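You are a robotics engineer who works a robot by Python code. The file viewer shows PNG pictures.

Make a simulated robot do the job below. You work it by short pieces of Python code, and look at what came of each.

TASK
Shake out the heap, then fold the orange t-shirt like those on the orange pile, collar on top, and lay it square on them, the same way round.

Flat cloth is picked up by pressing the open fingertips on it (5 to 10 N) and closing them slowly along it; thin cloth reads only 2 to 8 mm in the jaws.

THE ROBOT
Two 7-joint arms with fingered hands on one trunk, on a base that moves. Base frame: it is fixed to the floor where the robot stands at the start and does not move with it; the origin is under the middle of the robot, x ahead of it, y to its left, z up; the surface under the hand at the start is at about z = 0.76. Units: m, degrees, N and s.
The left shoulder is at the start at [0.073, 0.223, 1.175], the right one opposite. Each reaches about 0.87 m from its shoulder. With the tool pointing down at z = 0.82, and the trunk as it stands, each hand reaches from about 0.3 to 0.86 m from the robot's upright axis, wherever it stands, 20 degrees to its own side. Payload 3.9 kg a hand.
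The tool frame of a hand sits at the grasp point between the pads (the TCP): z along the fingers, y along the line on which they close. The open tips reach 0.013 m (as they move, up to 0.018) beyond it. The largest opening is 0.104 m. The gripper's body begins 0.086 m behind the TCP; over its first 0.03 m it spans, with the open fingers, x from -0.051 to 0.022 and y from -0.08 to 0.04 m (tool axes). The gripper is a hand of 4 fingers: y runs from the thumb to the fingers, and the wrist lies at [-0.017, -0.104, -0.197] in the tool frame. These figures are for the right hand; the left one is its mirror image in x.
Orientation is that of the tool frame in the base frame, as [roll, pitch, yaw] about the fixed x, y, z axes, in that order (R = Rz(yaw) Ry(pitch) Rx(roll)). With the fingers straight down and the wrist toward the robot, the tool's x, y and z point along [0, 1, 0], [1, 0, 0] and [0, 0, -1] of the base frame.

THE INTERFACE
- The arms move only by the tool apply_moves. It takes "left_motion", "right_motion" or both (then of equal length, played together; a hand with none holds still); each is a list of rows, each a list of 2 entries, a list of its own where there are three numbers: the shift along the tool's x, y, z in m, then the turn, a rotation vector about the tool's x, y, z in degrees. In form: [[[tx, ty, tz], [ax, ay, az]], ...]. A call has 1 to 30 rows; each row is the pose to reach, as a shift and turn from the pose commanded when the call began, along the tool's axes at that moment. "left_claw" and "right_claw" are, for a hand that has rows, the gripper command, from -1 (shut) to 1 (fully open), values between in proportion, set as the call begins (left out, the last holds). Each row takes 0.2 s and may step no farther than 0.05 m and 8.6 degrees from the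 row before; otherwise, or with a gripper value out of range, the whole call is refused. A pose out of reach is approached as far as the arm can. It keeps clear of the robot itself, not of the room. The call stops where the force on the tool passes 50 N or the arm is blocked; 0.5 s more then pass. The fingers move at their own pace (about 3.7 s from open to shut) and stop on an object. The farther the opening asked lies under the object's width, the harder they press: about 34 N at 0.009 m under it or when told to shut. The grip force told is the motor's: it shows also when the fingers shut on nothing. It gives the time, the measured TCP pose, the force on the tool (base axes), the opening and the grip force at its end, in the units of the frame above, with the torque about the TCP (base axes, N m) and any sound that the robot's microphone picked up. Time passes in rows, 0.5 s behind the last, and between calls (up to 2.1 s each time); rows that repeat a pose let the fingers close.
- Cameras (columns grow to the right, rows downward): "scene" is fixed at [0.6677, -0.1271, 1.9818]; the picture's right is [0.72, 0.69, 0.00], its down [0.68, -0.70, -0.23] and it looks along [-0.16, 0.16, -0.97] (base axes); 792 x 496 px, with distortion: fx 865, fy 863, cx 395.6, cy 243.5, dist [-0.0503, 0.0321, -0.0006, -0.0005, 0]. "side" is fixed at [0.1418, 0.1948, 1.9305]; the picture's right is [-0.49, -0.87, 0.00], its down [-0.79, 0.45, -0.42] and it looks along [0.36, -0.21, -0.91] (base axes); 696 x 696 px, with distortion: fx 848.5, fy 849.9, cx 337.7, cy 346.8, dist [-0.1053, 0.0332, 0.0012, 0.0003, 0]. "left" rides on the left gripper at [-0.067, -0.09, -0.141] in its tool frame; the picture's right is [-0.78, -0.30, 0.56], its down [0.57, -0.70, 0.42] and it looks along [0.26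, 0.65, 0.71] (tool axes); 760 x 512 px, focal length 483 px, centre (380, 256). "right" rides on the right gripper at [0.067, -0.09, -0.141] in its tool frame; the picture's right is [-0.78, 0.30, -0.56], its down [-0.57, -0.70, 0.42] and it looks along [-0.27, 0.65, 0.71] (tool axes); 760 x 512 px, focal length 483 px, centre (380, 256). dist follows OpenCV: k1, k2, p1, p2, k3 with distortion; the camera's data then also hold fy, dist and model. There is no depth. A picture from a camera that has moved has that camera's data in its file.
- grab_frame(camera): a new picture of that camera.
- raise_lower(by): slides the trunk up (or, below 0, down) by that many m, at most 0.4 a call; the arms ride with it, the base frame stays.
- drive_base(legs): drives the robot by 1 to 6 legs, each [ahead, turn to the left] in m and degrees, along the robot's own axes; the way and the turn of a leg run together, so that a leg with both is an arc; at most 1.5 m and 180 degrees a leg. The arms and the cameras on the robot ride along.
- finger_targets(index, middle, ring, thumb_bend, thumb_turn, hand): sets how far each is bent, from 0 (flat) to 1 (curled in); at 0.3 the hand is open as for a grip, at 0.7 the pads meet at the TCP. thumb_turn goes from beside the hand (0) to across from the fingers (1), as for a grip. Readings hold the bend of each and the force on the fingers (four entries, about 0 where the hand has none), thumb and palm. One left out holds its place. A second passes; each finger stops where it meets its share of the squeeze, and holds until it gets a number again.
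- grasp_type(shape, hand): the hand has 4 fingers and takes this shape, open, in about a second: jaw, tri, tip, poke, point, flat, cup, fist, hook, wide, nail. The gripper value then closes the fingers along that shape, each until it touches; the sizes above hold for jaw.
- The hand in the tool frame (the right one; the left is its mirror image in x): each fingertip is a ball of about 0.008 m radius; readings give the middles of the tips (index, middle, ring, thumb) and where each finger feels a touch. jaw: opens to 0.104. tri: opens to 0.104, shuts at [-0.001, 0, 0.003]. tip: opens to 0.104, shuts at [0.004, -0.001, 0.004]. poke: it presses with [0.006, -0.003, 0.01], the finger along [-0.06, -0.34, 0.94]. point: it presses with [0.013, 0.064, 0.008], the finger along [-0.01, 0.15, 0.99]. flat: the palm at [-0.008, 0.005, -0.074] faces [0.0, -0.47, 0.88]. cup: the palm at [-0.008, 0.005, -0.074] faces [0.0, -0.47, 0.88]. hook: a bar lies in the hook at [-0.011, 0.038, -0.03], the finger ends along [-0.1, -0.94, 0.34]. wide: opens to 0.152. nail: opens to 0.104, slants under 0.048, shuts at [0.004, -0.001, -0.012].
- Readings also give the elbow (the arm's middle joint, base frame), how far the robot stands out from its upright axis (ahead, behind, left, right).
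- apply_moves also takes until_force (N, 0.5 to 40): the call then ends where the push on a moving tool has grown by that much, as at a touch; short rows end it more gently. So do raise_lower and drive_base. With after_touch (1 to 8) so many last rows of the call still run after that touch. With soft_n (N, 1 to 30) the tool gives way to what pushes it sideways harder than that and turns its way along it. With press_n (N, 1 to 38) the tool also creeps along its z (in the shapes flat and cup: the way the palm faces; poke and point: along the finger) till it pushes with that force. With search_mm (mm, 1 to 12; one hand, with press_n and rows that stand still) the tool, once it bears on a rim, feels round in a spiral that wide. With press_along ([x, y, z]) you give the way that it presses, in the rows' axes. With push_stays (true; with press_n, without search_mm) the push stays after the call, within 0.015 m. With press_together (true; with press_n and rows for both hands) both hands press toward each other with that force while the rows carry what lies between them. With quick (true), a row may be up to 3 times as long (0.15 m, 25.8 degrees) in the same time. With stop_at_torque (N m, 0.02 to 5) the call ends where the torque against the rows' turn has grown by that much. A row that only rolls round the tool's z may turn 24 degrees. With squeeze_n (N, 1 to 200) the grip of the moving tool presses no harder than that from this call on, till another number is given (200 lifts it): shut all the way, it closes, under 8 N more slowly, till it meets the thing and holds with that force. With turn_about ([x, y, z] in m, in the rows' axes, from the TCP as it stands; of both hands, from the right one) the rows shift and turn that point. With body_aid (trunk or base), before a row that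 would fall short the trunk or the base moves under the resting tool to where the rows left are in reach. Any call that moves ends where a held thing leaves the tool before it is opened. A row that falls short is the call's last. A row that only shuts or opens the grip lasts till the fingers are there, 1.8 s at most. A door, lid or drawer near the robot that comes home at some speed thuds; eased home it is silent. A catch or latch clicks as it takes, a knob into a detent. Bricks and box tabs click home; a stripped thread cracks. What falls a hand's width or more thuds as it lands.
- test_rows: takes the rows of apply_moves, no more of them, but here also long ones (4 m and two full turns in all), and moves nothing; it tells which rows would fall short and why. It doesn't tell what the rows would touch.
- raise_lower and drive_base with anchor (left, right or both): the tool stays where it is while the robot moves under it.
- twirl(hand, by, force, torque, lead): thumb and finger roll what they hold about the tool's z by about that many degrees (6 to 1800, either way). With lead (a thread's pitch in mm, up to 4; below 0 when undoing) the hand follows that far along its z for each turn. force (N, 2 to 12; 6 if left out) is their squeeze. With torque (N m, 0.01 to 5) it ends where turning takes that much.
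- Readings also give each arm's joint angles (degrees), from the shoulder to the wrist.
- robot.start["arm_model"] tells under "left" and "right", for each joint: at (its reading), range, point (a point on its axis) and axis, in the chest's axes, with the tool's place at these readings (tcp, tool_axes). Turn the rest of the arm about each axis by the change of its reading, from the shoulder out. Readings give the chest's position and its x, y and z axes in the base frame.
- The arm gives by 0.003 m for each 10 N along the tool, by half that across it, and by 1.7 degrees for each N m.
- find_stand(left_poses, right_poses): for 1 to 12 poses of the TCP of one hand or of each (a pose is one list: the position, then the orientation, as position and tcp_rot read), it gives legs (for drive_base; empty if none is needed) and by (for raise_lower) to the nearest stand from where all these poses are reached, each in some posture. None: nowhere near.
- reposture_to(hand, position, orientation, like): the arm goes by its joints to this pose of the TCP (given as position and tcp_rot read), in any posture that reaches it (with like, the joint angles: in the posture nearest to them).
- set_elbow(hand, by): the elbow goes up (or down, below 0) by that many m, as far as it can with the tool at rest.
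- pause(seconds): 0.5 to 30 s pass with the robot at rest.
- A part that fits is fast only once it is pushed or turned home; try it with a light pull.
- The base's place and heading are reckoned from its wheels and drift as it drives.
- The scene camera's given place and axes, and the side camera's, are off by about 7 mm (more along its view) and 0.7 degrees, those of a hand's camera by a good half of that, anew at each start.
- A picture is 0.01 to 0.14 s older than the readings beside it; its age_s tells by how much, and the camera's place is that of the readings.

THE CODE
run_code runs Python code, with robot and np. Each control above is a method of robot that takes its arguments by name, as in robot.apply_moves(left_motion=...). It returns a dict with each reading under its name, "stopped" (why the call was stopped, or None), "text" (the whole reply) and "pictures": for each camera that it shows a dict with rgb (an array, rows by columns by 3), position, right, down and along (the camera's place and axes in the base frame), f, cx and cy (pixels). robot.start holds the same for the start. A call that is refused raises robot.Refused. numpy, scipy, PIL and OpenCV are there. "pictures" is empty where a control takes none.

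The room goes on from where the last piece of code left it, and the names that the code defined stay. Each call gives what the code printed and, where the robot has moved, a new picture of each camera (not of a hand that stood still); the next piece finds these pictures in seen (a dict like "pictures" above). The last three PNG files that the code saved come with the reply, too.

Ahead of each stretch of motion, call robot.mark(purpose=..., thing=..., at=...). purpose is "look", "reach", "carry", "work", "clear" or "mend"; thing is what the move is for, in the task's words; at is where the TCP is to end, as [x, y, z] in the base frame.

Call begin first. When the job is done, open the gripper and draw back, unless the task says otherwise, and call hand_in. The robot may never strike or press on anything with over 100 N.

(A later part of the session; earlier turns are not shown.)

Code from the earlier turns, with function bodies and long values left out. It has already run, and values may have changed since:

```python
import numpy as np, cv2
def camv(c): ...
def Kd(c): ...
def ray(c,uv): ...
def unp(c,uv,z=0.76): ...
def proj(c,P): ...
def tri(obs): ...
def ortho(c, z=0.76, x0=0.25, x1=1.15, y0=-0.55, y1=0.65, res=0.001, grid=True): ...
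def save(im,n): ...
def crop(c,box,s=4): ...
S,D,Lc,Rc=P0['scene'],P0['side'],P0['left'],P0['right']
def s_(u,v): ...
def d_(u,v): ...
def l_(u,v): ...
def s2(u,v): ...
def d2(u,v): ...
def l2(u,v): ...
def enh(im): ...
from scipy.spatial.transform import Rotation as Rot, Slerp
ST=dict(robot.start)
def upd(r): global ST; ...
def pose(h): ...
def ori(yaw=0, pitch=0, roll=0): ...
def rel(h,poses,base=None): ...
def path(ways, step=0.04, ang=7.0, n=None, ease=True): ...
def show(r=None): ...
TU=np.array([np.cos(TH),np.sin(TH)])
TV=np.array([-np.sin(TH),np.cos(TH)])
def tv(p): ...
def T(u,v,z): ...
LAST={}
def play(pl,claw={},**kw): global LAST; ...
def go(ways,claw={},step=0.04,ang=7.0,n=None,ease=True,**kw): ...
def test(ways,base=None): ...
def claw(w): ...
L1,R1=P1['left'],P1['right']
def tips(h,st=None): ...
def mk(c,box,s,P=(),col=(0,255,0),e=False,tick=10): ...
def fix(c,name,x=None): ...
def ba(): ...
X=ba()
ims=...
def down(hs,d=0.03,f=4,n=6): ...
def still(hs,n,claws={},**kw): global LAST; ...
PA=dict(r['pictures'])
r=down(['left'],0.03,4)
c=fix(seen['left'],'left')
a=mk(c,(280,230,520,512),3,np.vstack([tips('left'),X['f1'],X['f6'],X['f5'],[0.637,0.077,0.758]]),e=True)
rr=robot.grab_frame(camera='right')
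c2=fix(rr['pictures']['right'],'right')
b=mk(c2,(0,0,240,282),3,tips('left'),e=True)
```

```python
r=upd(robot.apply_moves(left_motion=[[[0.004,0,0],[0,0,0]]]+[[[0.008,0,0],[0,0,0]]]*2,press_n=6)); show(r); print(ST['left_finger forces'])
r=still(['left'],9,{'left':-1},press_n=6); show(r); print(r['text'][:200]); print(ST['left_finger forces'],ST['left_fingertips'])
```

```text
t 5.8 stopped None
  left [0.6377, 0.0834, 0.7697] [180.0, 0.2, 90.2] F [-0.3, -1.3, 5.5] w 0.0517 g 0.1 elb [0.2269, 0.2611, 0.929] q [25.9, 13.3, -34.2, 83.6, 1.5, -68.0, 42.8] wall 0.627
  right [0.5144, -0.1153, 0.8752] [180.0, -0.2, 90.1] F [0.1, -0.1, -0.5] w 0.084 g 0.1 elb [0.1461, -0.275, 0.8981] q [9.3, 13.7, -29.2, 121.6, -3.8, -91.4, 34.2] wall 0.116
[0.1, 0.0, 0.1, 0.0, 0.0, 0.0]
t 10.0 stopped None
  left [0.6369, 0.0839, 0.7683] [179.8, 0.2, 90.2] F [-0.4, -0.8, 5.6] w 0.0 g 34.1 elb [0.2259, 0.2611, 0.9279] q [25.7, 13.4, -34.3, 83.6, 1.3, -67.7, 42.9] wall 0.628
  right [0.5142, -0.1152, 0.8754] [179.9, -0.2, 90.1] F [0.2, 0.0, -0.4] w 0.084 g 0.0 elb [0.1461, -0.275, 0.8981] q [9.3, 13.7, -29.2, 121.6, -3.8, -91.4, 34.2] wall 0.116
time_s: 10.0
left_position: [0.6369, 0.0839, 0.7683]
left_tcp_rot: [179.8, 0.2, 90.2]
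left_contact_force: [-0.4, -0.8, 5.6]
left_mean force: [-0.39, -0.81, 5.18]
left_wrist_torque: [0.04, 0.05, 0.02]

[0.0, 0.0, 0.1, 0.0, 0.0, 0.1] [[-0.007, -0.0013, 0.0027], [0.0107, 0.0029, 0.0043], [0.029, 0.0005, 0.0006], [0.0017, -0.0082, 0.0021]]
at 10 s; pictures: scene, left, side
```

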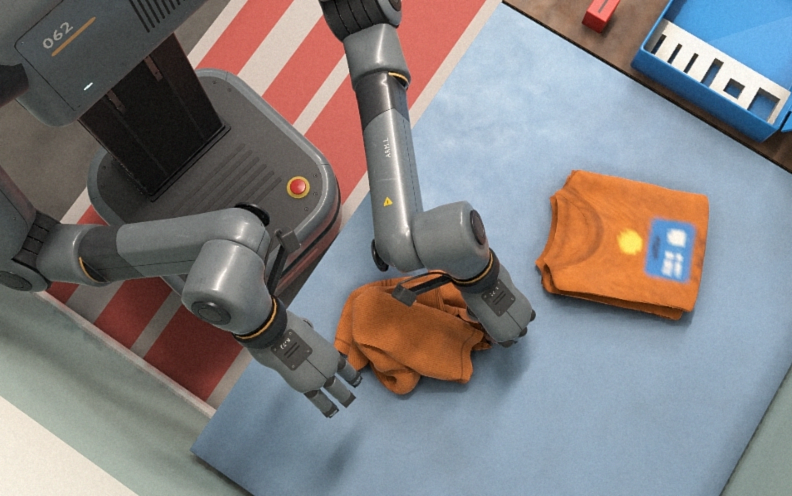

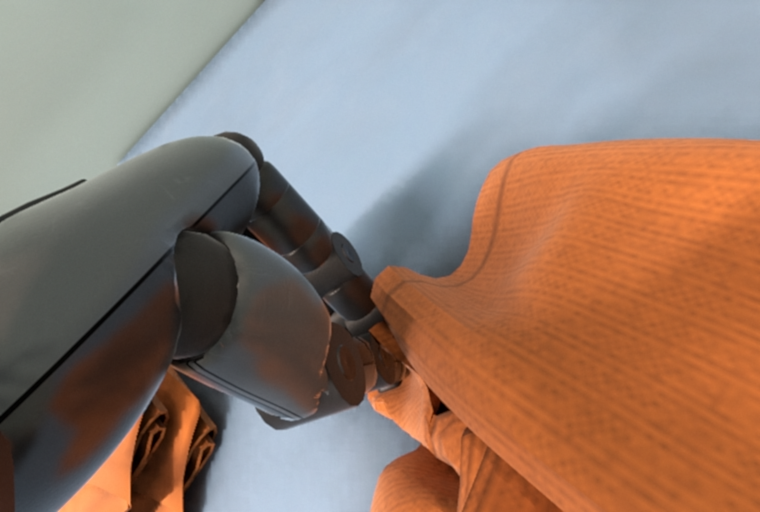

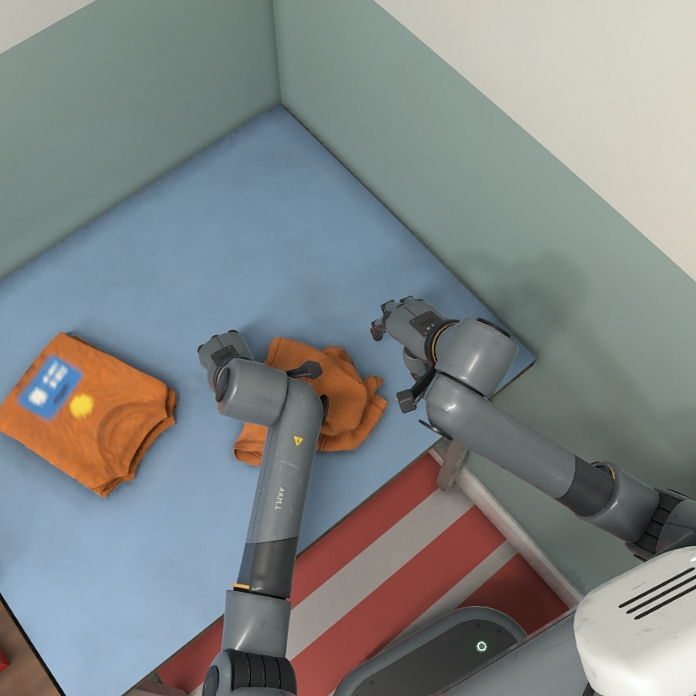

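```python
robot.mark(purpose='work',thing='the heap: lift it by the sleeve to shake it out',at=[0.60,0.15,0.95])
r=go({'left':[((0.633,0.095,0.81),ori(0)),((0.60,0.15,0.95),ori(0,10))]},step=0.03)
show(r)
save(robot.grab_frame(camera='right')['pictures']['right']['rgb'],'r.png')
```

```text
t 12.5 stopped None
  left [0.6009, 0.1513, 0.9463] [170.4, -0.1, 90.2] F [-0.1, -0.2, 0.0] w 0.0 g 34.1 elb [0.211, 0.312, 0.934] q [22.0, 22.4, -23.6, 116.3, 4.8, -85.9, 35.8] wall 0.68
  right [0.5148, -0.115, 0.875] [180.0, -0.2, 90.1] F [0.3, 0.2, -0.2] w 0.084 g 0.0 elb [0.1461, -0.275, 0.8981] q [9.3, 13.7, -29.2, 121.6, -3.8, -91.4, 34.2] wall 0.116
at 13 s; pictures: scene, left, side, r.png
```

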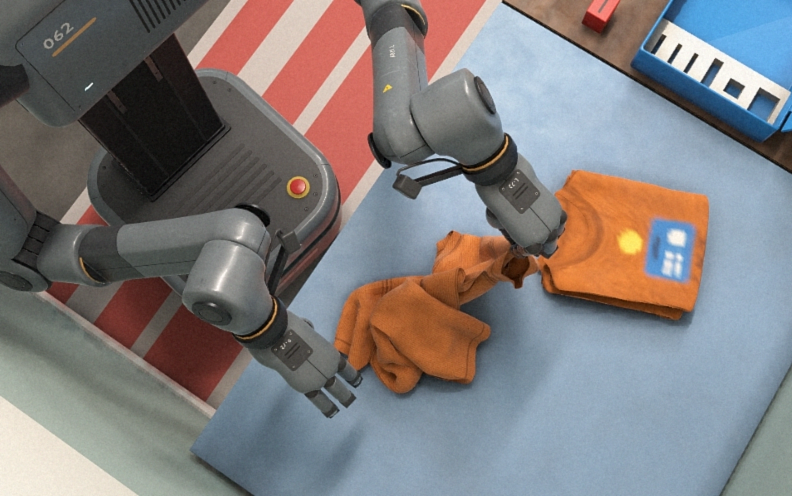

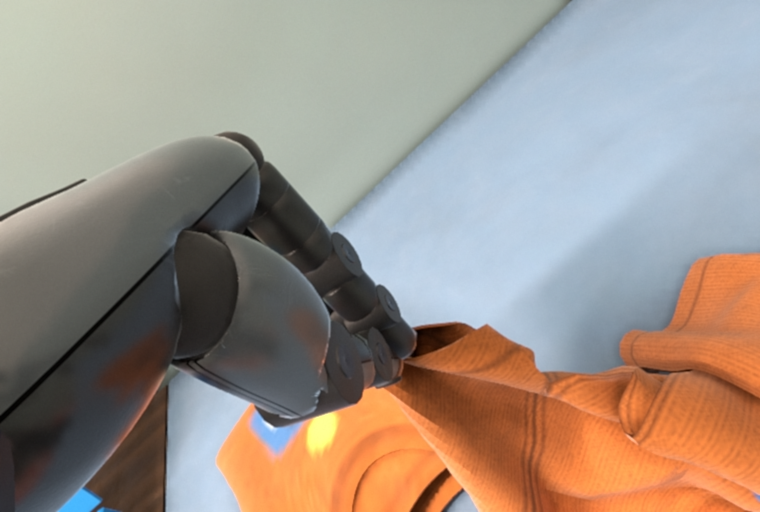

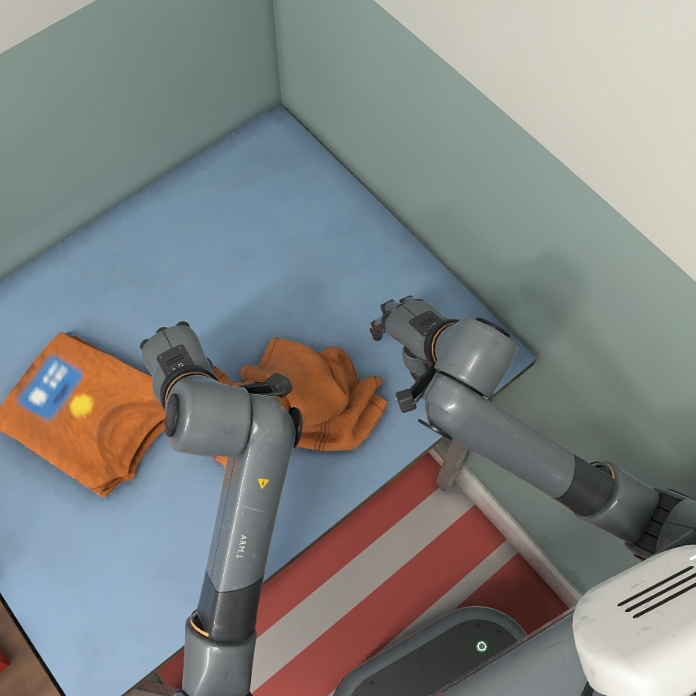

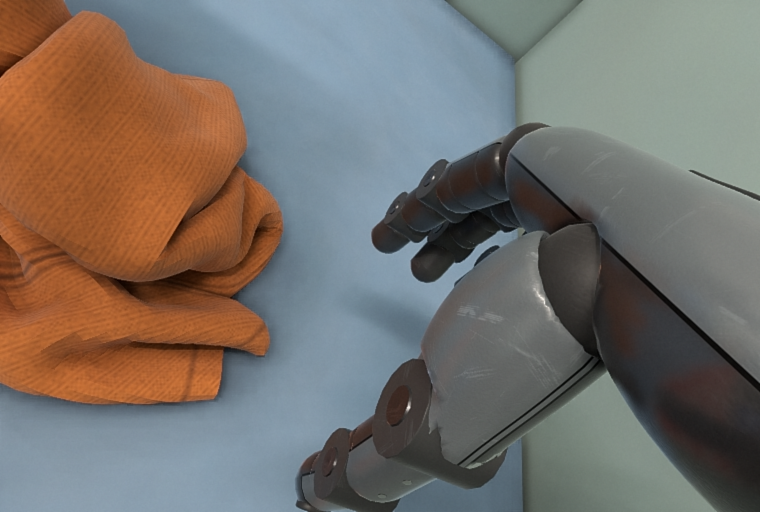

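```python
def grab(n): return fix(robot.grab_frame(camera=n)['pictures'][n],n)
ims=[enh(ortho(grab(n),0.765,0.44,0.64,-0.14,0.06,0.0004,True)) for n in ('right','scene','side')]
save(np.hstack(ims),'B.png')
```

```text
at 13 s; pictures: B.png
```

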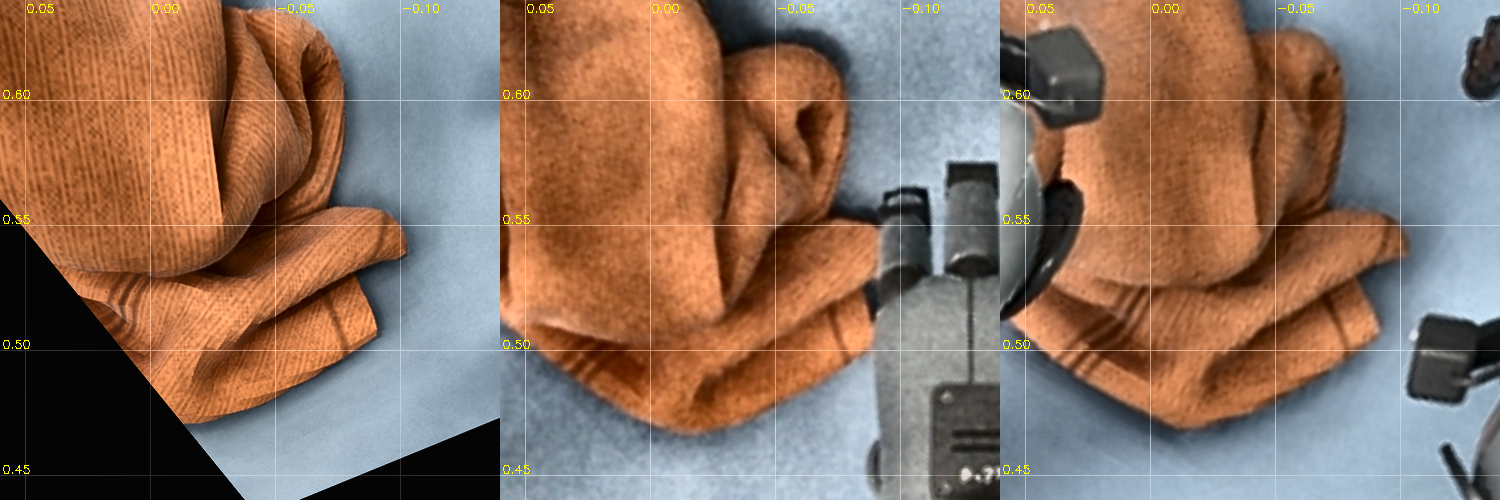

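```python
robot.mark(purpose='reach',thing='other sleeve cuff of the orange t-shirt',at=[0.519,-0.077,0.77])
r=go({'right':[((0.519,-0.082,0.825),ori(0)),((0.519,-0.077,0.780),ori(0))]},claw={'right':claw(0.048)},step=0.03)
show(r)
r=upd(robot.apply_moves(right_motion=[[[0,0,0.003],[0,0,0]],[[0,0,0.006],[0,0,0]]]+[[[0,0,0.007],[0,0,0]]]*3,press_n=6)); show(r)
save(grab('right')['rgb'],'pre.png')
r=still(['right'],6,{'right':-1},press_n=6); show(r); print(ST['right_fingertips'])
```

```text
t 14.5 stopped None
  left [0.6009, 0.151, 0.946] [170.4, -0.1, 90.2] F [-0.3, 0.0, 0.1] w 0.0 g 34.5 elb [0.211, 0.312, 0.934] q [22.0, 22.4, -23.7, 116.2, 4.8, -85.9, 35.8] wall 0.68
  right [0.5193, -0.0771, 0.7799] [180.0, -0.1, 90.0] F [0.2, 0.1, 0.1] w 0.0475 g 0.0 elb [0.1251, -0.265, 0.8922] q [5.8, 12.0, -36.3, 108.1, -10.5, -76.7, 40.9] wall 0.129
t 15.9 stopped None
  left [0.5999, 0.1509, 0.9462] [170.4, -0.1, 90.2] F [0.1, -0.5, 0.1] w 0.0 g 34.0 elb [0.211, 0.312, 0.934] q [22.0, 22.4, -23.7, 116.2, 4.8, -85.9, 35.8] wall 0.68
  right [0.5196, -0.0767, 0.7747] [179.3, -0.3, 90.0] F [-0.8, -1.2, 8.0] w 0.0483 g 0.1 elb [0.1219, -0.2648, 0.8909] q [5.3, 12.1, -36.5, 107.4, -11.2, -74.9, 41.5] wall 0.13
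t 19.7 stopped None
  left [0.6, 0.1511, 0.9463] [170.4, -0.1, 90.2] F [-0.3, -0.4, 0.0] w 0.0 g 34.1 elb [0.211, 0.312, 0.934] q [22.0, 22.4, -23.6, 116.2, 4.8, -85.9, 35.8] wall 0.68
  right [0.52, -0.0765, 0.776] [179.7, -0.2, 90.0] F [0.1, -0.3, 7.0] w 0.0 g 33.6 elb [0.1238, -0.2639, 0.8919] q [5.6, 11.9, -36.4, 107.4, -10.9, -75.6, 41.2] wall 0.131
[[0.0064, 0.0072, 0.004], [-0.0118, 0.0047, 0.0056], [-0.0285, -0.0001, -0.0001], [-0.0008, -0.0085, 0.0032]]
at 20 s; pictures: scene, right, side, pre.png
```

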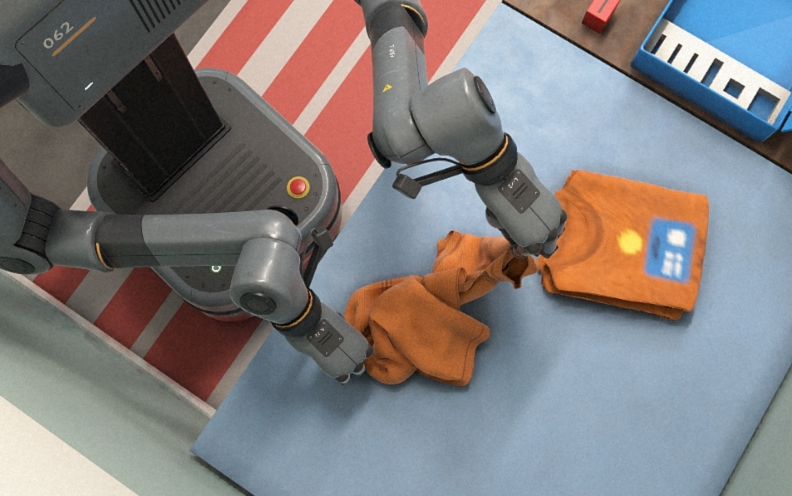

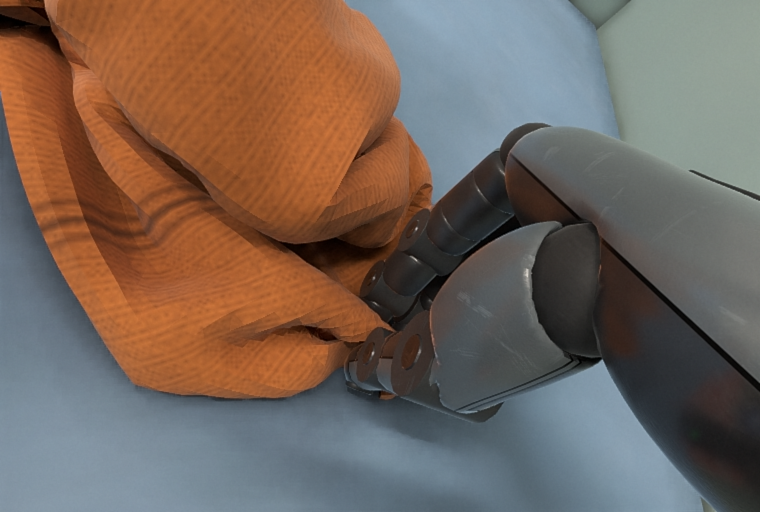

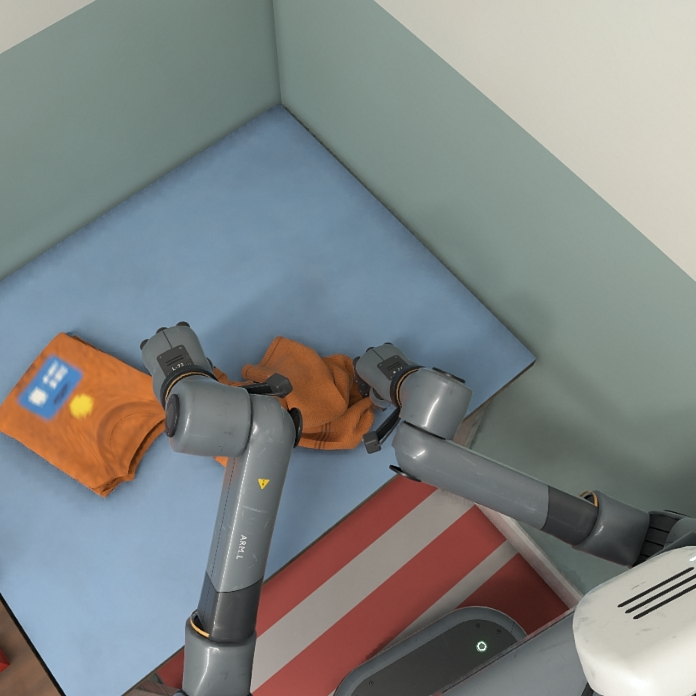

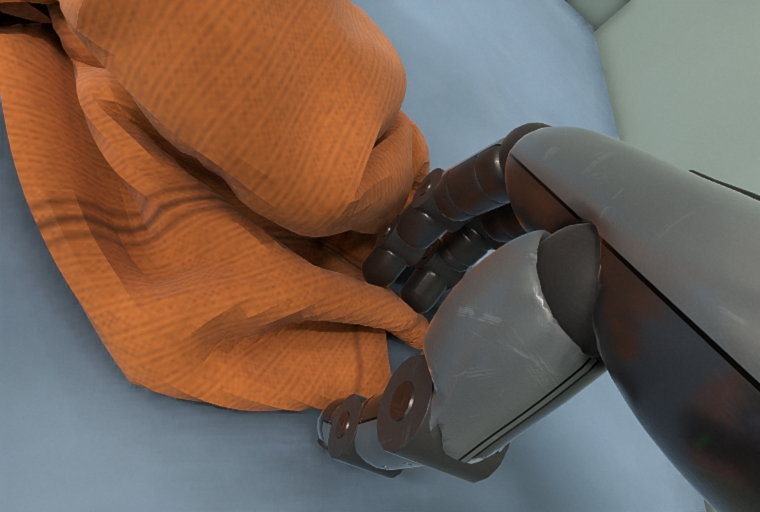

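```python
AM=robot.start['arm_model']
def fk(h,q):
    m=AM[h]; dq=np.radians(np.array(q)-np.array(m['at'])); R=np.eye(3); t=np.zeros(3); pts=[];axs=[]
    for p,a,d in zip(np.array(m['point']),np.array(m['axis']),dq):
        a=a/np.linalg.norm(a); pts.append(R@p+t); axs.append(R@a)
        Ri=Rot.from_rotvec(a*d).as_matrix(); t=R@(p-Ri@p)+t; R=R@Ri
    return R@np.array(m['tcp'])+t, Rot.from_matrix(R@np.array(m['tool_axes']).T), np.array(pts), np.array(axs)
def chest():
    return np.array(ST['chest position']), Rot.from_matrix(np.array(ST['chest axes']).T)
def ik(h,q,p,r,ch=None):
    cp,cr=ch or chest(); p=cr.inv().apply(np.array(p)-cp); r=cr.inv()*r; q=np.array(q,float); rg=np.array(AM[h]['range'])
    for it in range(30):
        tp,tr,pts,axs=fk(h,q); e=np.r_[p-tp,(r*tr.inv()).as_rotvec()]
        if np.linalg.norm(e)<2e-4: break
        J=np.vstack([np.cross(axs,tp-pts).T,axs.T]); d=J.T@np.linalg.solve(J@J.T+1e-4*np.eye(6),e)
        d*=min(1,0.15/np.abs(d).max()); q=np.clip(q+np.degrees(d),rg[:,0],rg[:,1])
    tp,tr,pts,axs=fk(h,q)
    return q,np.linalg.norm(p-tp),cr.apply(pts)+cp
def sim(h,ways,q=None,start=None,ch=None,pr=True):
    q=q if q is not None else ST[h+'_joint angles']; p0,r0=start or pose(h)
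    for p,r in ways:
        sl=Slerp([0,1],Rot.concatenate([r0,r])); mw=9
        for s in np.linspace(0,1,11)[1:]:
            q,e,pts=ik(h,q,p0+s*(np.array(p)-p0),sl(s),ch); mw=min(mw,tv(pts[3])[1])
        p0,r0=np.array(p),r
        if pr: print(h,np.round(p,3),'q',q.round(0),'err',round(e,3),'elb',pts[3].round(3),'wall elb',round(mw,3),'wrist',round(tv(pts[5])[1],3))
    return q
st=robot.start
sim('left',[((0.525,0.135,0.875),ori(0)),((0.622,0.092,0.855),ori(0)),((0.637,0.077,0.787),ori(0)),((0.6,0.15,0.95),ori(0,10))],st['left_joint angles'],(np.array(st['left_position']),ori(0)))
sim('right',[((0.515,-0.115,0.875),ori(0)),((0.519,-0.077,0.78),ori(0))],st['right_joint angles'],(np.array(st['right_position']),ori(0)))
print()
sim('right',[((0.55,-0.08,0.97),ori(5,15)),((0.62,-0.12,1.25),ori(10,50))])
sim('left',[((0.57,0.18,1.05),ori(5,25)),((0.55,0.27,1.25),ori(10,50))])
```

```text
left [0.525 0.135 0.875] q [  8.   5. -22. 119.  -8. -90.  24.] err 0.0 elb [0.136 0.236 0.891] wall elb 0.619 wrist 0.484
left [0.622 0.092 0.855] q [ 24.   2. -21.  95.  -6. -82.  28.] err 0.0 elb [0.214 0.213 0.92 ] wall elb 0.582 wrist 0.424
left [0.637 0.077 0.787] q [ 23.   1. -23.  83.  -8. -71.  32.] err 0.0 elb [0.211 0.208 0.919] wall elb 0.578 wrist 0.406
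left [0.6  0.15 0.95] q [ 20.   7. -16. 114.  -5. -87.  22.] err 0.0 elb [0.199 0.242 0.913] wall elb 0.583 wrist 0.491
right [ 0.515 -0.115  0.875] q [  8.   7. -27. 120.  -8. -91.  28.] err 0.0 elb [ 0.136 -0.244  0.892] wall elb 0.141 wrist 0.207
right [ 0.519 -0.077  0.78 ] q [  3.   6. -33. 107. -14. -76.  36.] err 0.0 elb [ 0.113 -0.238  0.887] wall elb 0.149 wrist 0.244

right [ 0.55 -0.08  0.97] q [ 17.  13. -31. 125.  -8. -88.  33.] err 0.0 elb [ 0.185 -0.265  0.909] wall elb 0.118 wrist 0.231
right [ 0.62 -0.12  1.25] q [ 40.  17. -12. 126.   1. -75.  24.] err 0.0 elb [ 0.292 -0.273  0.984] wall elb 0.091 wrist 0.166
left [0.57 0.18 1.05] q [ 20.  25. -21. 132.  -4. -88.  38.] err 0.0 elb [0.2   0.329 0.935] wall elb 0.683 wrist 0.518
left [0.55 0.27 1.25] q [ 29.  33.  -2. 140.  -2. -86.  32.] err 0.0 elb [0.242 0.362 0.981] wall elb 0.703 wrist 0.596
at 20 s; pictures: none, as the robot has not moved
```

```python
robot.mark(purpose='work',thing='the heap: lift it by both sleeves to shake it out',at=[0.52,-0.077,0.976])
r=upd(robot.raise_lower(by=0.2)); show(r)
if not r['stopped']:
    r=upd(robot.drive_base(legs=[[0.0,12.0]],anchor='both')); show(r); print(ST['robot x, y, heading'],ST['chest position'],ST['stands out'])
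```

```text
t 22.7 stopped None
  left [0.6013, 0.1515, 1.1449] [170.5, -0.1, 90.2] F [-0.3, -0.5, -0.3] w 0.0 g 33.9 elb [0.211, 0.3131, 1.1329] q [22.0, 22.6, -23.7, 116.2, 5.0, -85.9, 36.0] wall 0.682
  right [0.5198, -0.077, 0.9714] [-180.0, -0.1, 90.0] F [-0.1, -0.1, -0.4] w 0.0 g 33.7 elb [0.1229, -0.2641, 1.0909] q [5.5, 11.9, -36.4, 107.1, -10.9, -75.5, 41.2] wall 0.131
t 25.7 stopped None
  left [0.6022, 0.1472, 1.1457] [170.3, 0.0, 89.5] F [-0.3, -0.4, 0.0] w 0.0 g 34.2 elb [0.199, 0.3061, 1.148] q [32.5, 14.0, -33.4, 105.3, 5.8, -82.1, 35.0] wall 0.677
  right [0.519, -0.0798, 0.9718] [180.0, -0.1, 89.8] F [0.0, 0.3, -0.5] w 0.0 g 34.2 elb [0.1272, -0.2751, 1.0921] q [-5.1, 17.1, -27.1, 116.3, -11.6, -75.9, 42.9] wall 0.119
[0.002, 0.0026, 11.6] [0.0002, 0.0, 1.3739] [0.66, 0.24, 0.33, 0.36]
at 26 s; pictures: scene, right, left, side
```

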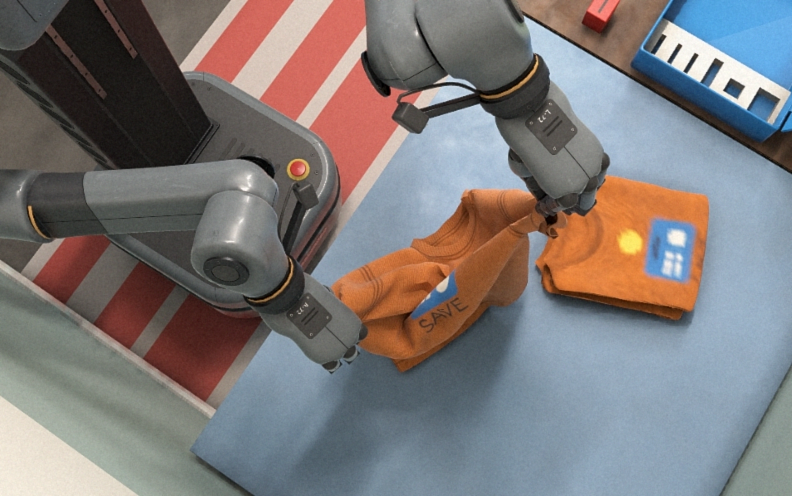

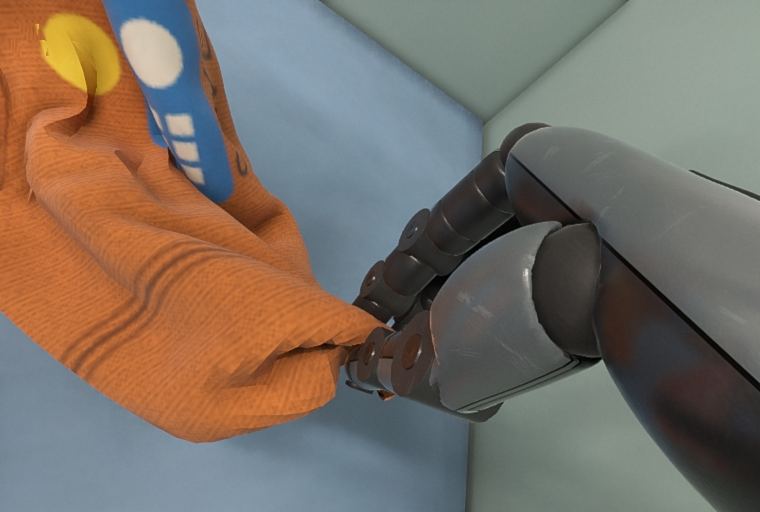

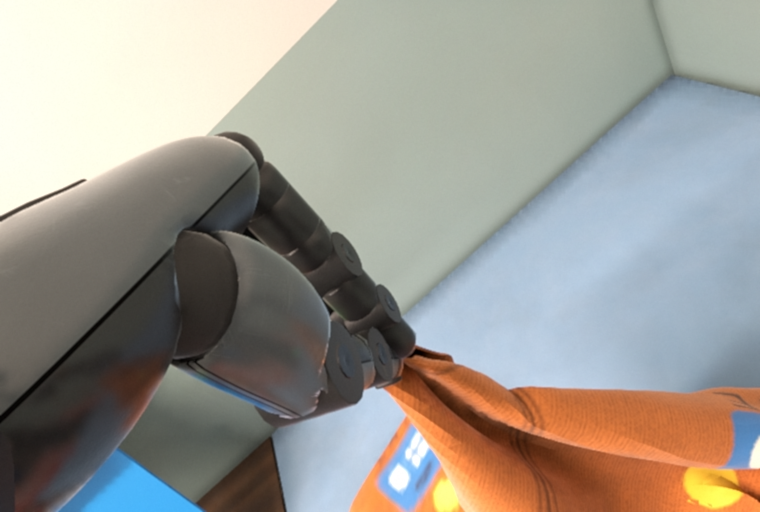

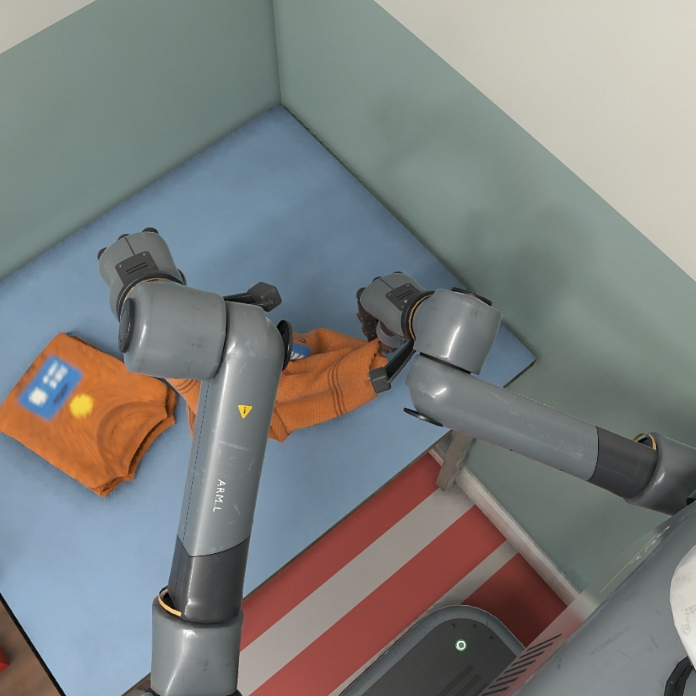

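```python
pr,pl=T(0.15,0.20,1.25),T(0.15,0.60,1.25)
robot.mark(purpose='work',thing='the orange t-shirt: hold it up spread by both sleeves',at=list(pr))
r=go({'right':[(T(0.11,0.225,1.13),ori(2,18)),(pr,ori(4,35))],'left':[(T(0.18,0.50,1.21),ori(8,22)),(pl,ori(15,35))]},step=0.035)
show(r); print(ST['stands out'])
```

```text
t 28.7 stopped None
  left [0.5088, 0.2861, 1.2501] [145.1, 0.1, 104.7] F [-0.3, -0.7, 0.5] w 0.0 g 33.5 elb [0.0801, 0.366, 1.1209] q [10.5, 27.3, -23.4, 136.4, -13.7, -75.3, 40.9] wall 0.758
  right [0.5831, -0.1067, 1.2505] [144.9, -0.1, 93.9] F [0.3, 0.5, -0.6] w 0.0 g 34.2 elb [0.196, -0.296, 1.11] q [6.2, 23.6, -17.1, 137.8, -15.1, -74.8, 36.2] wall 0.086
[0.58, 0.24, 0.42, 0.4]
at 29 s; pictures: scene, right, left, side
```

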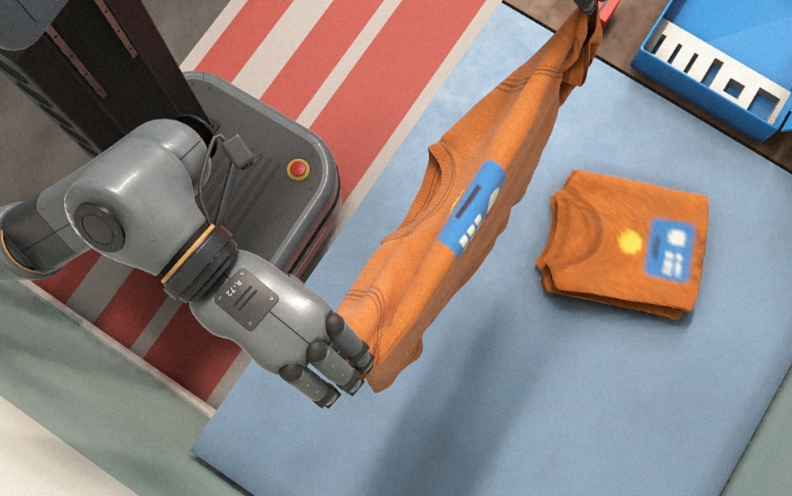

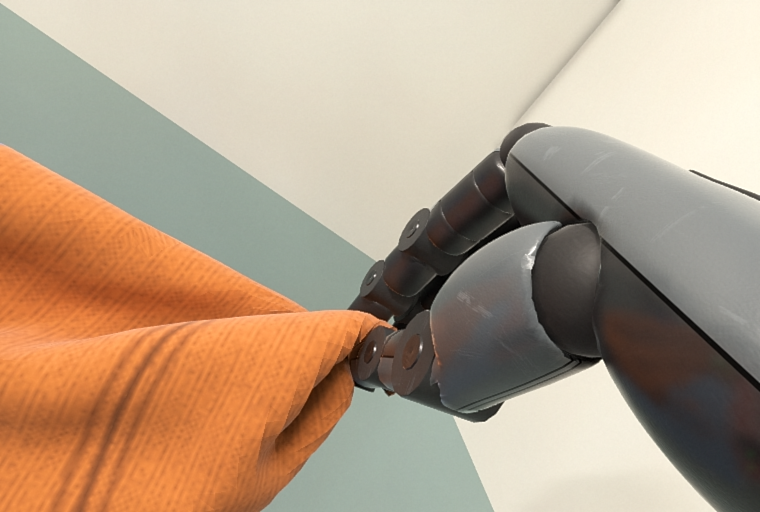

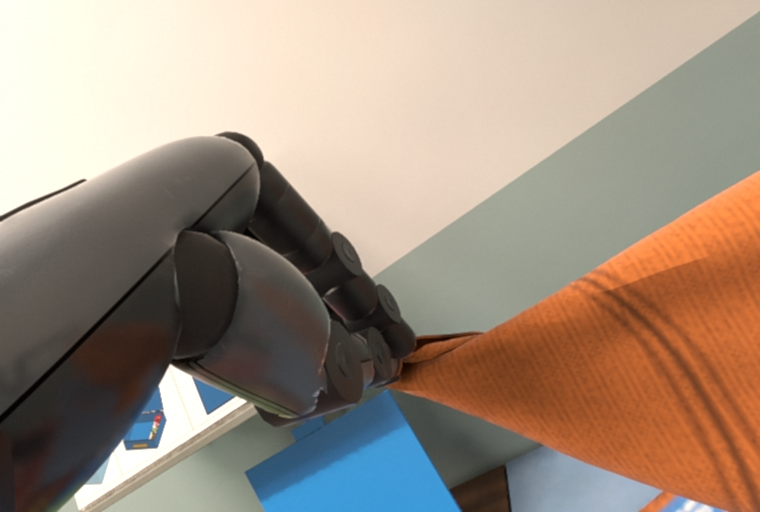

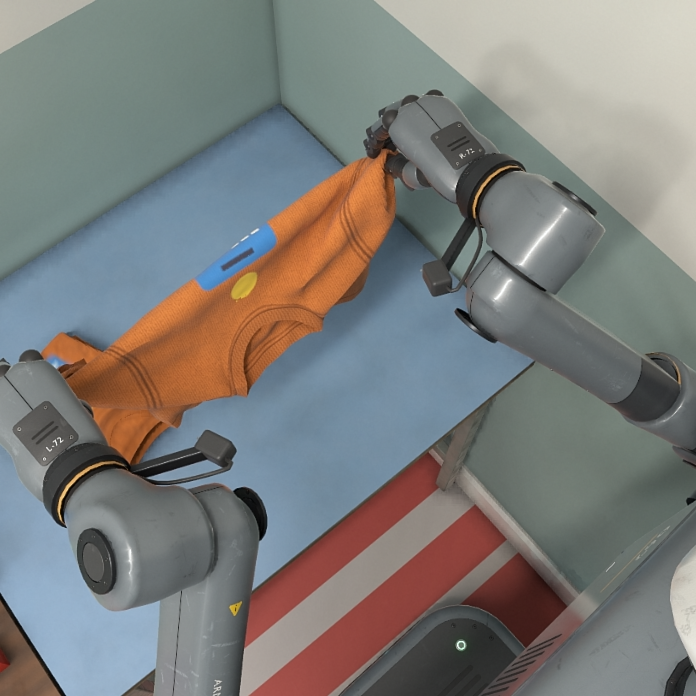

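```python
S2,D2=fix(seen['scene'],'scene'),fix(seen['side'],'side')
for n,a,b in [('collarL',(429,149),(246,396)),('collarR',(383,240),(322,331)),('blueL',(490,160),(196,279)),('blueR',(458,255),(268,225))]:
    X_,e=tri([(S2,a),(D2,b)]); print(n,X_.round(3),tv(X_).round(3),e)
for uv in [(103,350),(362,160),(160,420),(358,275),(180,425),(68,378),(385,152)]:
    print(uv,[tv(unp(D2,uv,z)).round(3) for z in (1.24,1.17)])
save(np.hstack([mk(S2,(320,0,640,420),2.5,tips('right')),mk(D2,(40,100,420,520),2.5,np.vstack([tips('left'),tips('right')]))]),'t.png')
# table edges and wall line with the refined cameras
for c,uvs in ((fix(S,'scene'),[(191,451),(503,1),(792,174),(722,495),(250,495)]),(fix(D,'side'),[(537,359),(283,105),(0,281),(120,695),(0,597)])):
    print([tv(unp(c,uv,0.758)).round(3) for uv in uvs])
```

```text
collarL [0.476 0.119 1.112] [0.087 0.441] [array([-1.1,  0.3]), array([-1.2, -0.1])]
collarR [0.507 0.013 1.106] [0.098 0.332] [array([-2.1,  0.6]), array([-2.1, -0.1])]
blueL [0.552 0.116 1.237] [0.161 0.425] [array([ 2.2, -0.8]), array([2.2, 0.2])]
blueR [0.587 0.03  1.221] [0.179 0.334] [array([-3.2,  1. ]), array([-3.1, -0.3])]
(103, 350) [array([0.156, 0.535]), array([0.194, 0.531])]
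(362, 160) [array([0.167, 0.218]), array([0.206, 0.182])]
(160, 420) [array([0.067, 0.533]), array([0.097, 0.529])]
(358, 275) [array([0.067, 0.307]), array([0.097, 0.28 ])]
(180, 425) [array([0.052, 0.522]), array([0.08 , 0.517])]
(68, 378) [array([0.153, 0.575]), array([0.191, 0.574])]
(385, 152) [array([0.159, 0.193]), array([0.198, 0.155])]
[array([-0.013,  0.005]), array([-0.002,  0.825]), array([0.508, 0.814]), array([0.635, 0.347]), array([0.089, 0.   ])]
[array([-0.014,  0.005]), array([ 0.624, -0.003]), array([0.634, 0.57 ]), array([-0.008,  0.764]), array([0.201, 0.823])]
at 29 s; pictures: t.png
```

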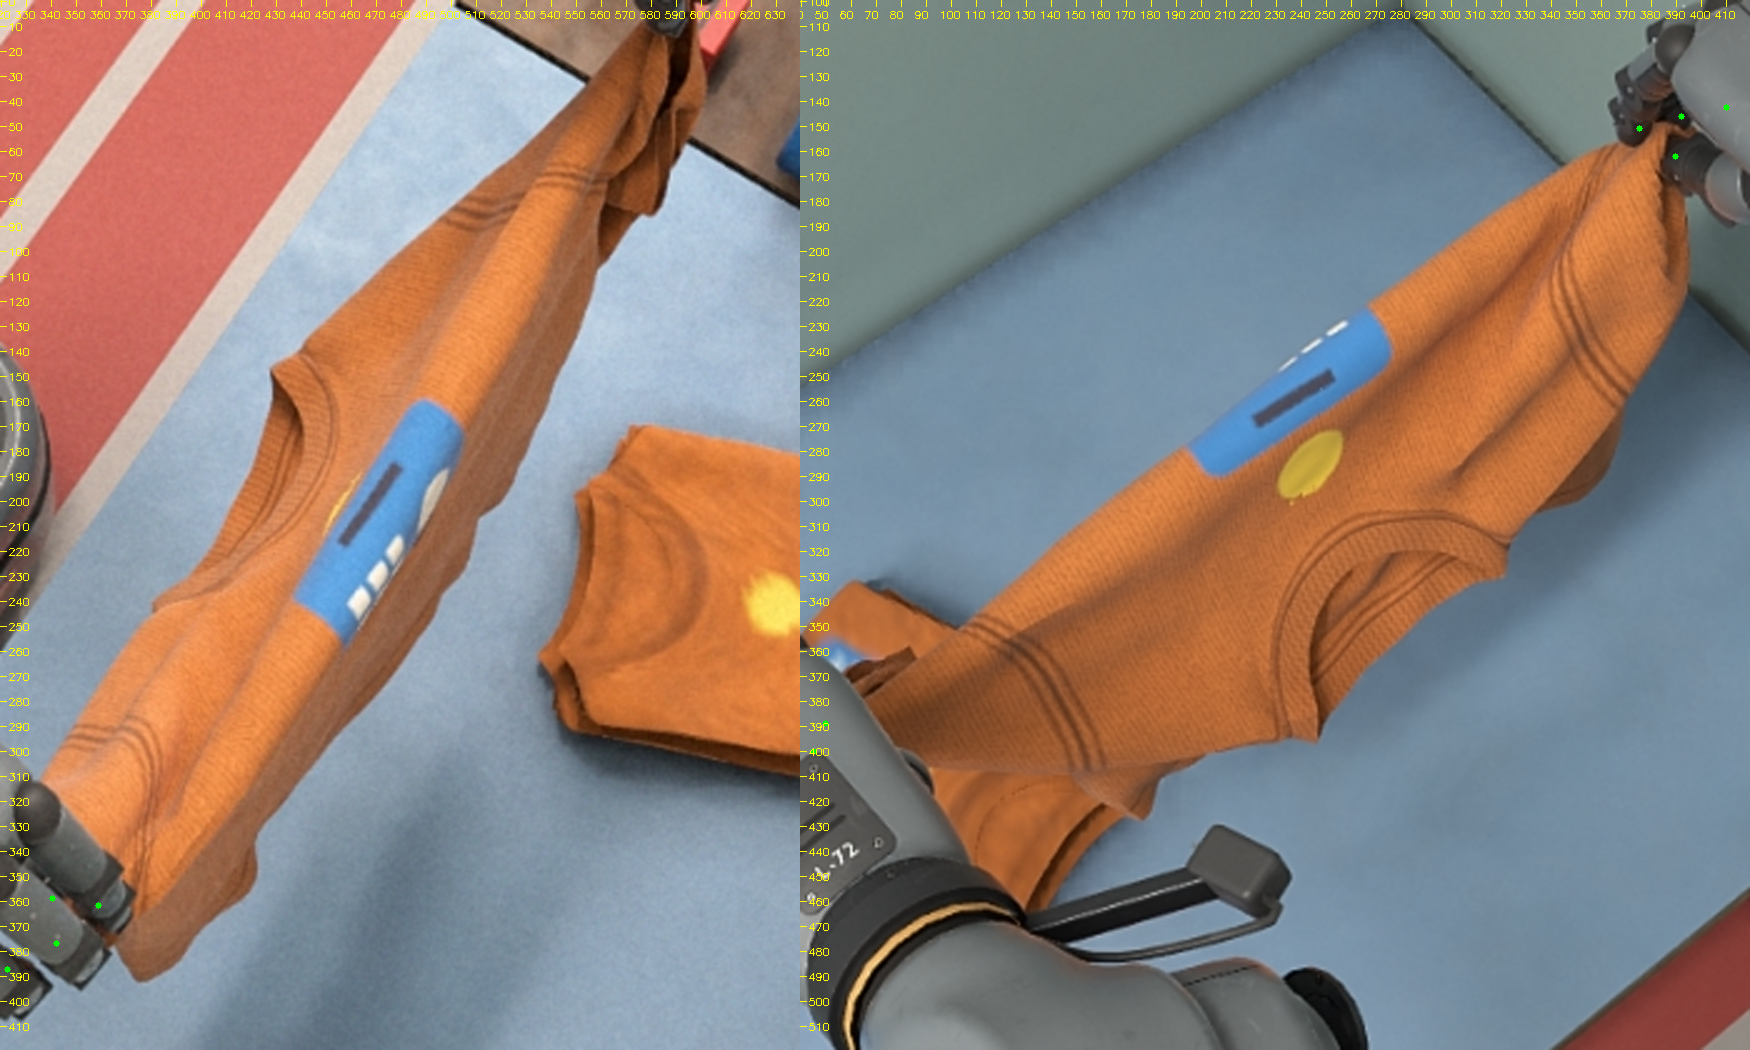

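```python
L2=fix(seen['left'],'left')
for uv in [(0,0),(0,200),(80,505),(0,500),(200,0)]:
    p,r_=ray(L2,uv); r_=r_[0]; d=np.array([r_[:2]@TU,r_[:2]@TV,r_[2]]); o=np.r_[tv(p),p[2]]
    print(uv,'az',round(np.degrees(np.arctan2(d[1],d[0]))),'hit far wall',(o+d*(0.63-o[0])/d[0]).round(2))
print('leg foot',tv(unp(fix(D,'side'),(446,487),0.0)), 'left leg',[tv(unp(fix(D,'side'),(150,685),z)).round(3) for z in (0.7,0.6,0.5)])
print('hem',tri([(S2,(372,391)),(D2,(355,295))]))
def O(yaw=0,pitch=0,roll=0): return ori(yaw+10.7,pitch,roll)   # yaw relative to the table
def CH(u,v,hd,z): return T(u,v,z),Rot.from_euler('z',hd+10.7,degrees=True)
def chk(h,p,r,ch,sw=25):
    # posture with a given swivel of the elbow
    s=1 if h=='left' else -1
    q=np.array([20,15,-25,110,0,-80,35.])
    q,e,pts=ik(h,q,p,r,ch); q,e,pts=ik(h,q,p,r,ch)
    S_,E_,W_=pts[1],pts[3],pts[5]; a=(W_-S_)/np.linalg.norm(W_-S_); c=S_+a*((E_-S_)@a); rad=np.linalg.norm(E_-c)
    dn=np.array([0,0,-1.])+a*a[2]; dn/=np.linalg.norm(dn); out=s*np.cross(a,dn)*1.0
    if out@ch[1].apply([0,s,0])<0: out=-out
    E2=c+rad*(np.cos(np.radians(sw))*dn+np.sin(np.radians(sw))*out)
    print(h,tv(p).round(2),round(p[2],2),'err',round(e,3),'SW',round(np.linalg.norm(W_-S_),3),'q',q.round(0),'elb uv',tv(E2).round(3),round(E2[2],2),'wrist v',round(tv(W_)[1],3))
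for z in (1.37,): 
    ch=CH(-0.30,0.54,-18,z)
    chk('right',T(0.48,0.11,1.18),O(-20,45),ch); chk('left',T(0.52,0.41,1.18),O(-20,45),ch)
    chk('right',T(0.2,0.15,1.25),O(-20,45),ch); chk('left',T(0.25,0.45,1.25),O(-20,45),ch)
for z in (1.2,1.1):
    ch=CH(-0.30,0.54,-18,z); print(z)
    chk('right',T(0.1,0.16,0.77),O(-20,0),ch); chk('left',T(0.14,0.46,0.77),O(-20,0),ch); chk('left',T(0.12,0.32,0.77),O(-40,0),ch)
    chk('right',T(0.38,0.07,0.77),O(-30,0),ch); chk('left',T(0.43,0.47,0.77),O(-20,0),ch); chk('left',T(0.40,0.24,0.77),O(-35,0),ch)
    chk('right',T(0.47,0.19,0.77),O(0,0),ch); chk('left',T(0.49,0.33,0.77),O(-60,0),ch)
```

```text
(0, 0) az 32 hit far wall [0.63 0.92 1.74]
(0, 200) az 45 hit far wall [0.63 1.16 1.59]
(80, 505) az 59 hit far wall [0.63 1.59 1.11]
(0, 500) az 63 hit far wall [0.63 1.74 1.22]
(200, 0) az 17 hit far wall [0.63 0.71 1.56]
leg foot [0.02869434 0.0346425 ] left leg [array([-0.012,  0.734]), array([0.005, 0.746]), array([0.022, 0.759])]
hem (array([ 0.60037992, -0.09511524,  0.9406263 ]), [array([ 6.1, -1.8]), array([5.7, 0.1])])
right [0.48 0.11] 1.18 err 0.0 SW 0.592 q [ 50.  10. -12.  46. -39. -20.  61.] elb uv [-0.067  0.2  ] 1.22 wrist v 0.167
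left [0.52 0.41] 1.18 err 0.0 SW 0.545 q [ 39.  11. -18.  68. -28. -28.  51.] elb uv [0.056 0.702] 1.17 wrist v 0.499
right [0.2  0.15] 1.25 err 0.0 SW 0.316 q [  5.  24. -16. 130. -16. -55.  37.] elb uv [-0.283  0.178] 1.11 wrist v 0.207
left [0.25 0.45] 1.25 err 0.0 SW 0.294 q [ 10.  18. -36. 131. -34. -65.  45.] elb uv [-0.054  0.791] 1.11 wrist v 0.539
1.2
right [0.1  0.16] 0.77 err 0.0 SW 0.402 q [ -8.  25. -20. 114.   2. -65.  30.] elb uv [-0.348  0.213] 0.93 wrist v 0.18
left [0.14 0.46] 0.77 err 0.0 SW 0.386 q [ -6.  15. -44. 114. -19. -72.  45.] elb uv [-0.105  0.82 ] 0.93 wrist v 0.511
left [0.12 0.32] 0.77 err 0.0 SW 0.456 q [ 11.   6. -53.  98. -10. -69.  38.] elb uv [-0.05  0.73] 0.93 wrist v 0.4
right [0.38 0.07] 0.77 err 0.003 SW 0.644 q [  70.   17. -111.   21.   89.  -28.   49.] elb uv [-0.029  0.216] 1.1 wrist v 0.108
left [0.43 0.47] 0.77 err 0.0 SW 0.582 q [ 36.  13. -26.  61.  11. -54.  28.] elb uv [0.042 0.704] 0.99 wrist v 0.521
left [0.4  0.24] 0.77 err 0.033 SW 0.642 q [  74.   -7. -109.   14.   92.  -29.   33.] elb uv [0.057 0.557] 1.09 wrist v 0.337
right [0.47 0.19] 0.77 err 0.075 SW 0.644 q [ 69.  12. -87.  23.  90. -30.   9.] elb uv [-0.022  0.249] 1.1 wrist v 0.185
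left [0.49 0.33] 0.77 err 0.083 SW 0.643 q [ 67.  10. -66.  24.  90. -39. -27.] elb uv [0.09  0.605] 1.09 wrist v 0.455
1.1
right [0.1  0.16] 0.77 err 0.0 SW 0.352 q [ -3.  24. -15. 127.   7. -82.  27.] elb uv [-0.325  0.195] 0.83 wrist v 0.18
left [0.14 0.46] 0.77 err 0.0 SW 0.333 q [  1.  14. -43. 126. -15. -90.  41.] elb uv [-0.079  0.805] 0.83 wrist v 0.511
left [0.12 0.32] 0.77 err 0.0 SW 0.412 q [ 17.   5. -51. 110.  -5. -85.  36.] elb uv [-0.029  0.714] 0.84 wrist v 0.4
right [0.38 0.07] 0.77 err 0.0 SW 0.616 q [ 54.  16. -19.  43.  13. -59.  32.] elb uv [-0.059  0.187] 0.97 wrist v 0.108
left [0.43 0.47] 0.77 err 0.0 SW 0.549 q [ 38.  16. -22.  75.  13. -70.  26.] elb uv [0.054 0.714] 0.9 wrist v 0.521
left [0.4  0.24] 0.77 err 0.0 SW 0.639 q [ 75.  -8. -42.  15.  34. -45.  24.] elb uv [0.069 0.547] 1.03 wrist v 0.314
right [0.47 0.19] 0.77 err 0.037 SW 0.644 q [ 78.  13. -82.  22.  90. -39.   6.] elb uv [-0.006  0.247] 1.05 wrist v 0.18
left [0.49 0.33] 0.77 err 0.047 SW 0.643 q [ 76.  12. -64.  24.  91. -46. -25.] elb uv [0.106 0.599] 1.04 wrist v 0.444
at 29 s; pictures: none, as the robot has not moved
```

```python
robot.mark(purpose='carry',thing='the orange t-shirt, to a stand clear of the wall',at=[0.64,-0.07,1.25])
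r=upd(robot.drive_base(legs=[[0.0,50.0],[0.16,0.0],[0.0,-61.0]])); show(r)
print(ST['robot x, y, heading'],tv(ST['robot x, y, heading']),ST['chest position'],ST['stands out'],tv(ST['left_position']),tv(ST['right_position']))
```

```text
t 35.7 stopped None
  left [0.6299, 0.3266, 1.2498] [145.0, -0.1, 94.3] F [-0.6, -0.3, 0.2] w 0.0 g 34.0 elb [0.224, 0.4829, 1.121] q [10.5, 27.3, -23.5, 136.3, -14.2, -75.4, 40.9] wall 0.846
  right [0.6305, -0.0734, 1.2502] [145.0, -0.1, 83.1] F [0.1, 0.2, -0.4] w 0.0 g 33.8 elb [0.215, -0.188, 1.1098] q [6.2, 23.5, -17.1, 137.8, -15.1, -75.0, 36.1] wall 0.188
[0.0744, 0.1406, 1.0] [-0.30410908  0.53740691] [0.0773, 0.1393, 1.3738] [0.58, 0.24, 0.42, 0.4] [0.27626631 0.61703508] [0.20258924 0.22387856]
at 36 s; pictures: scene, right, left, side
```

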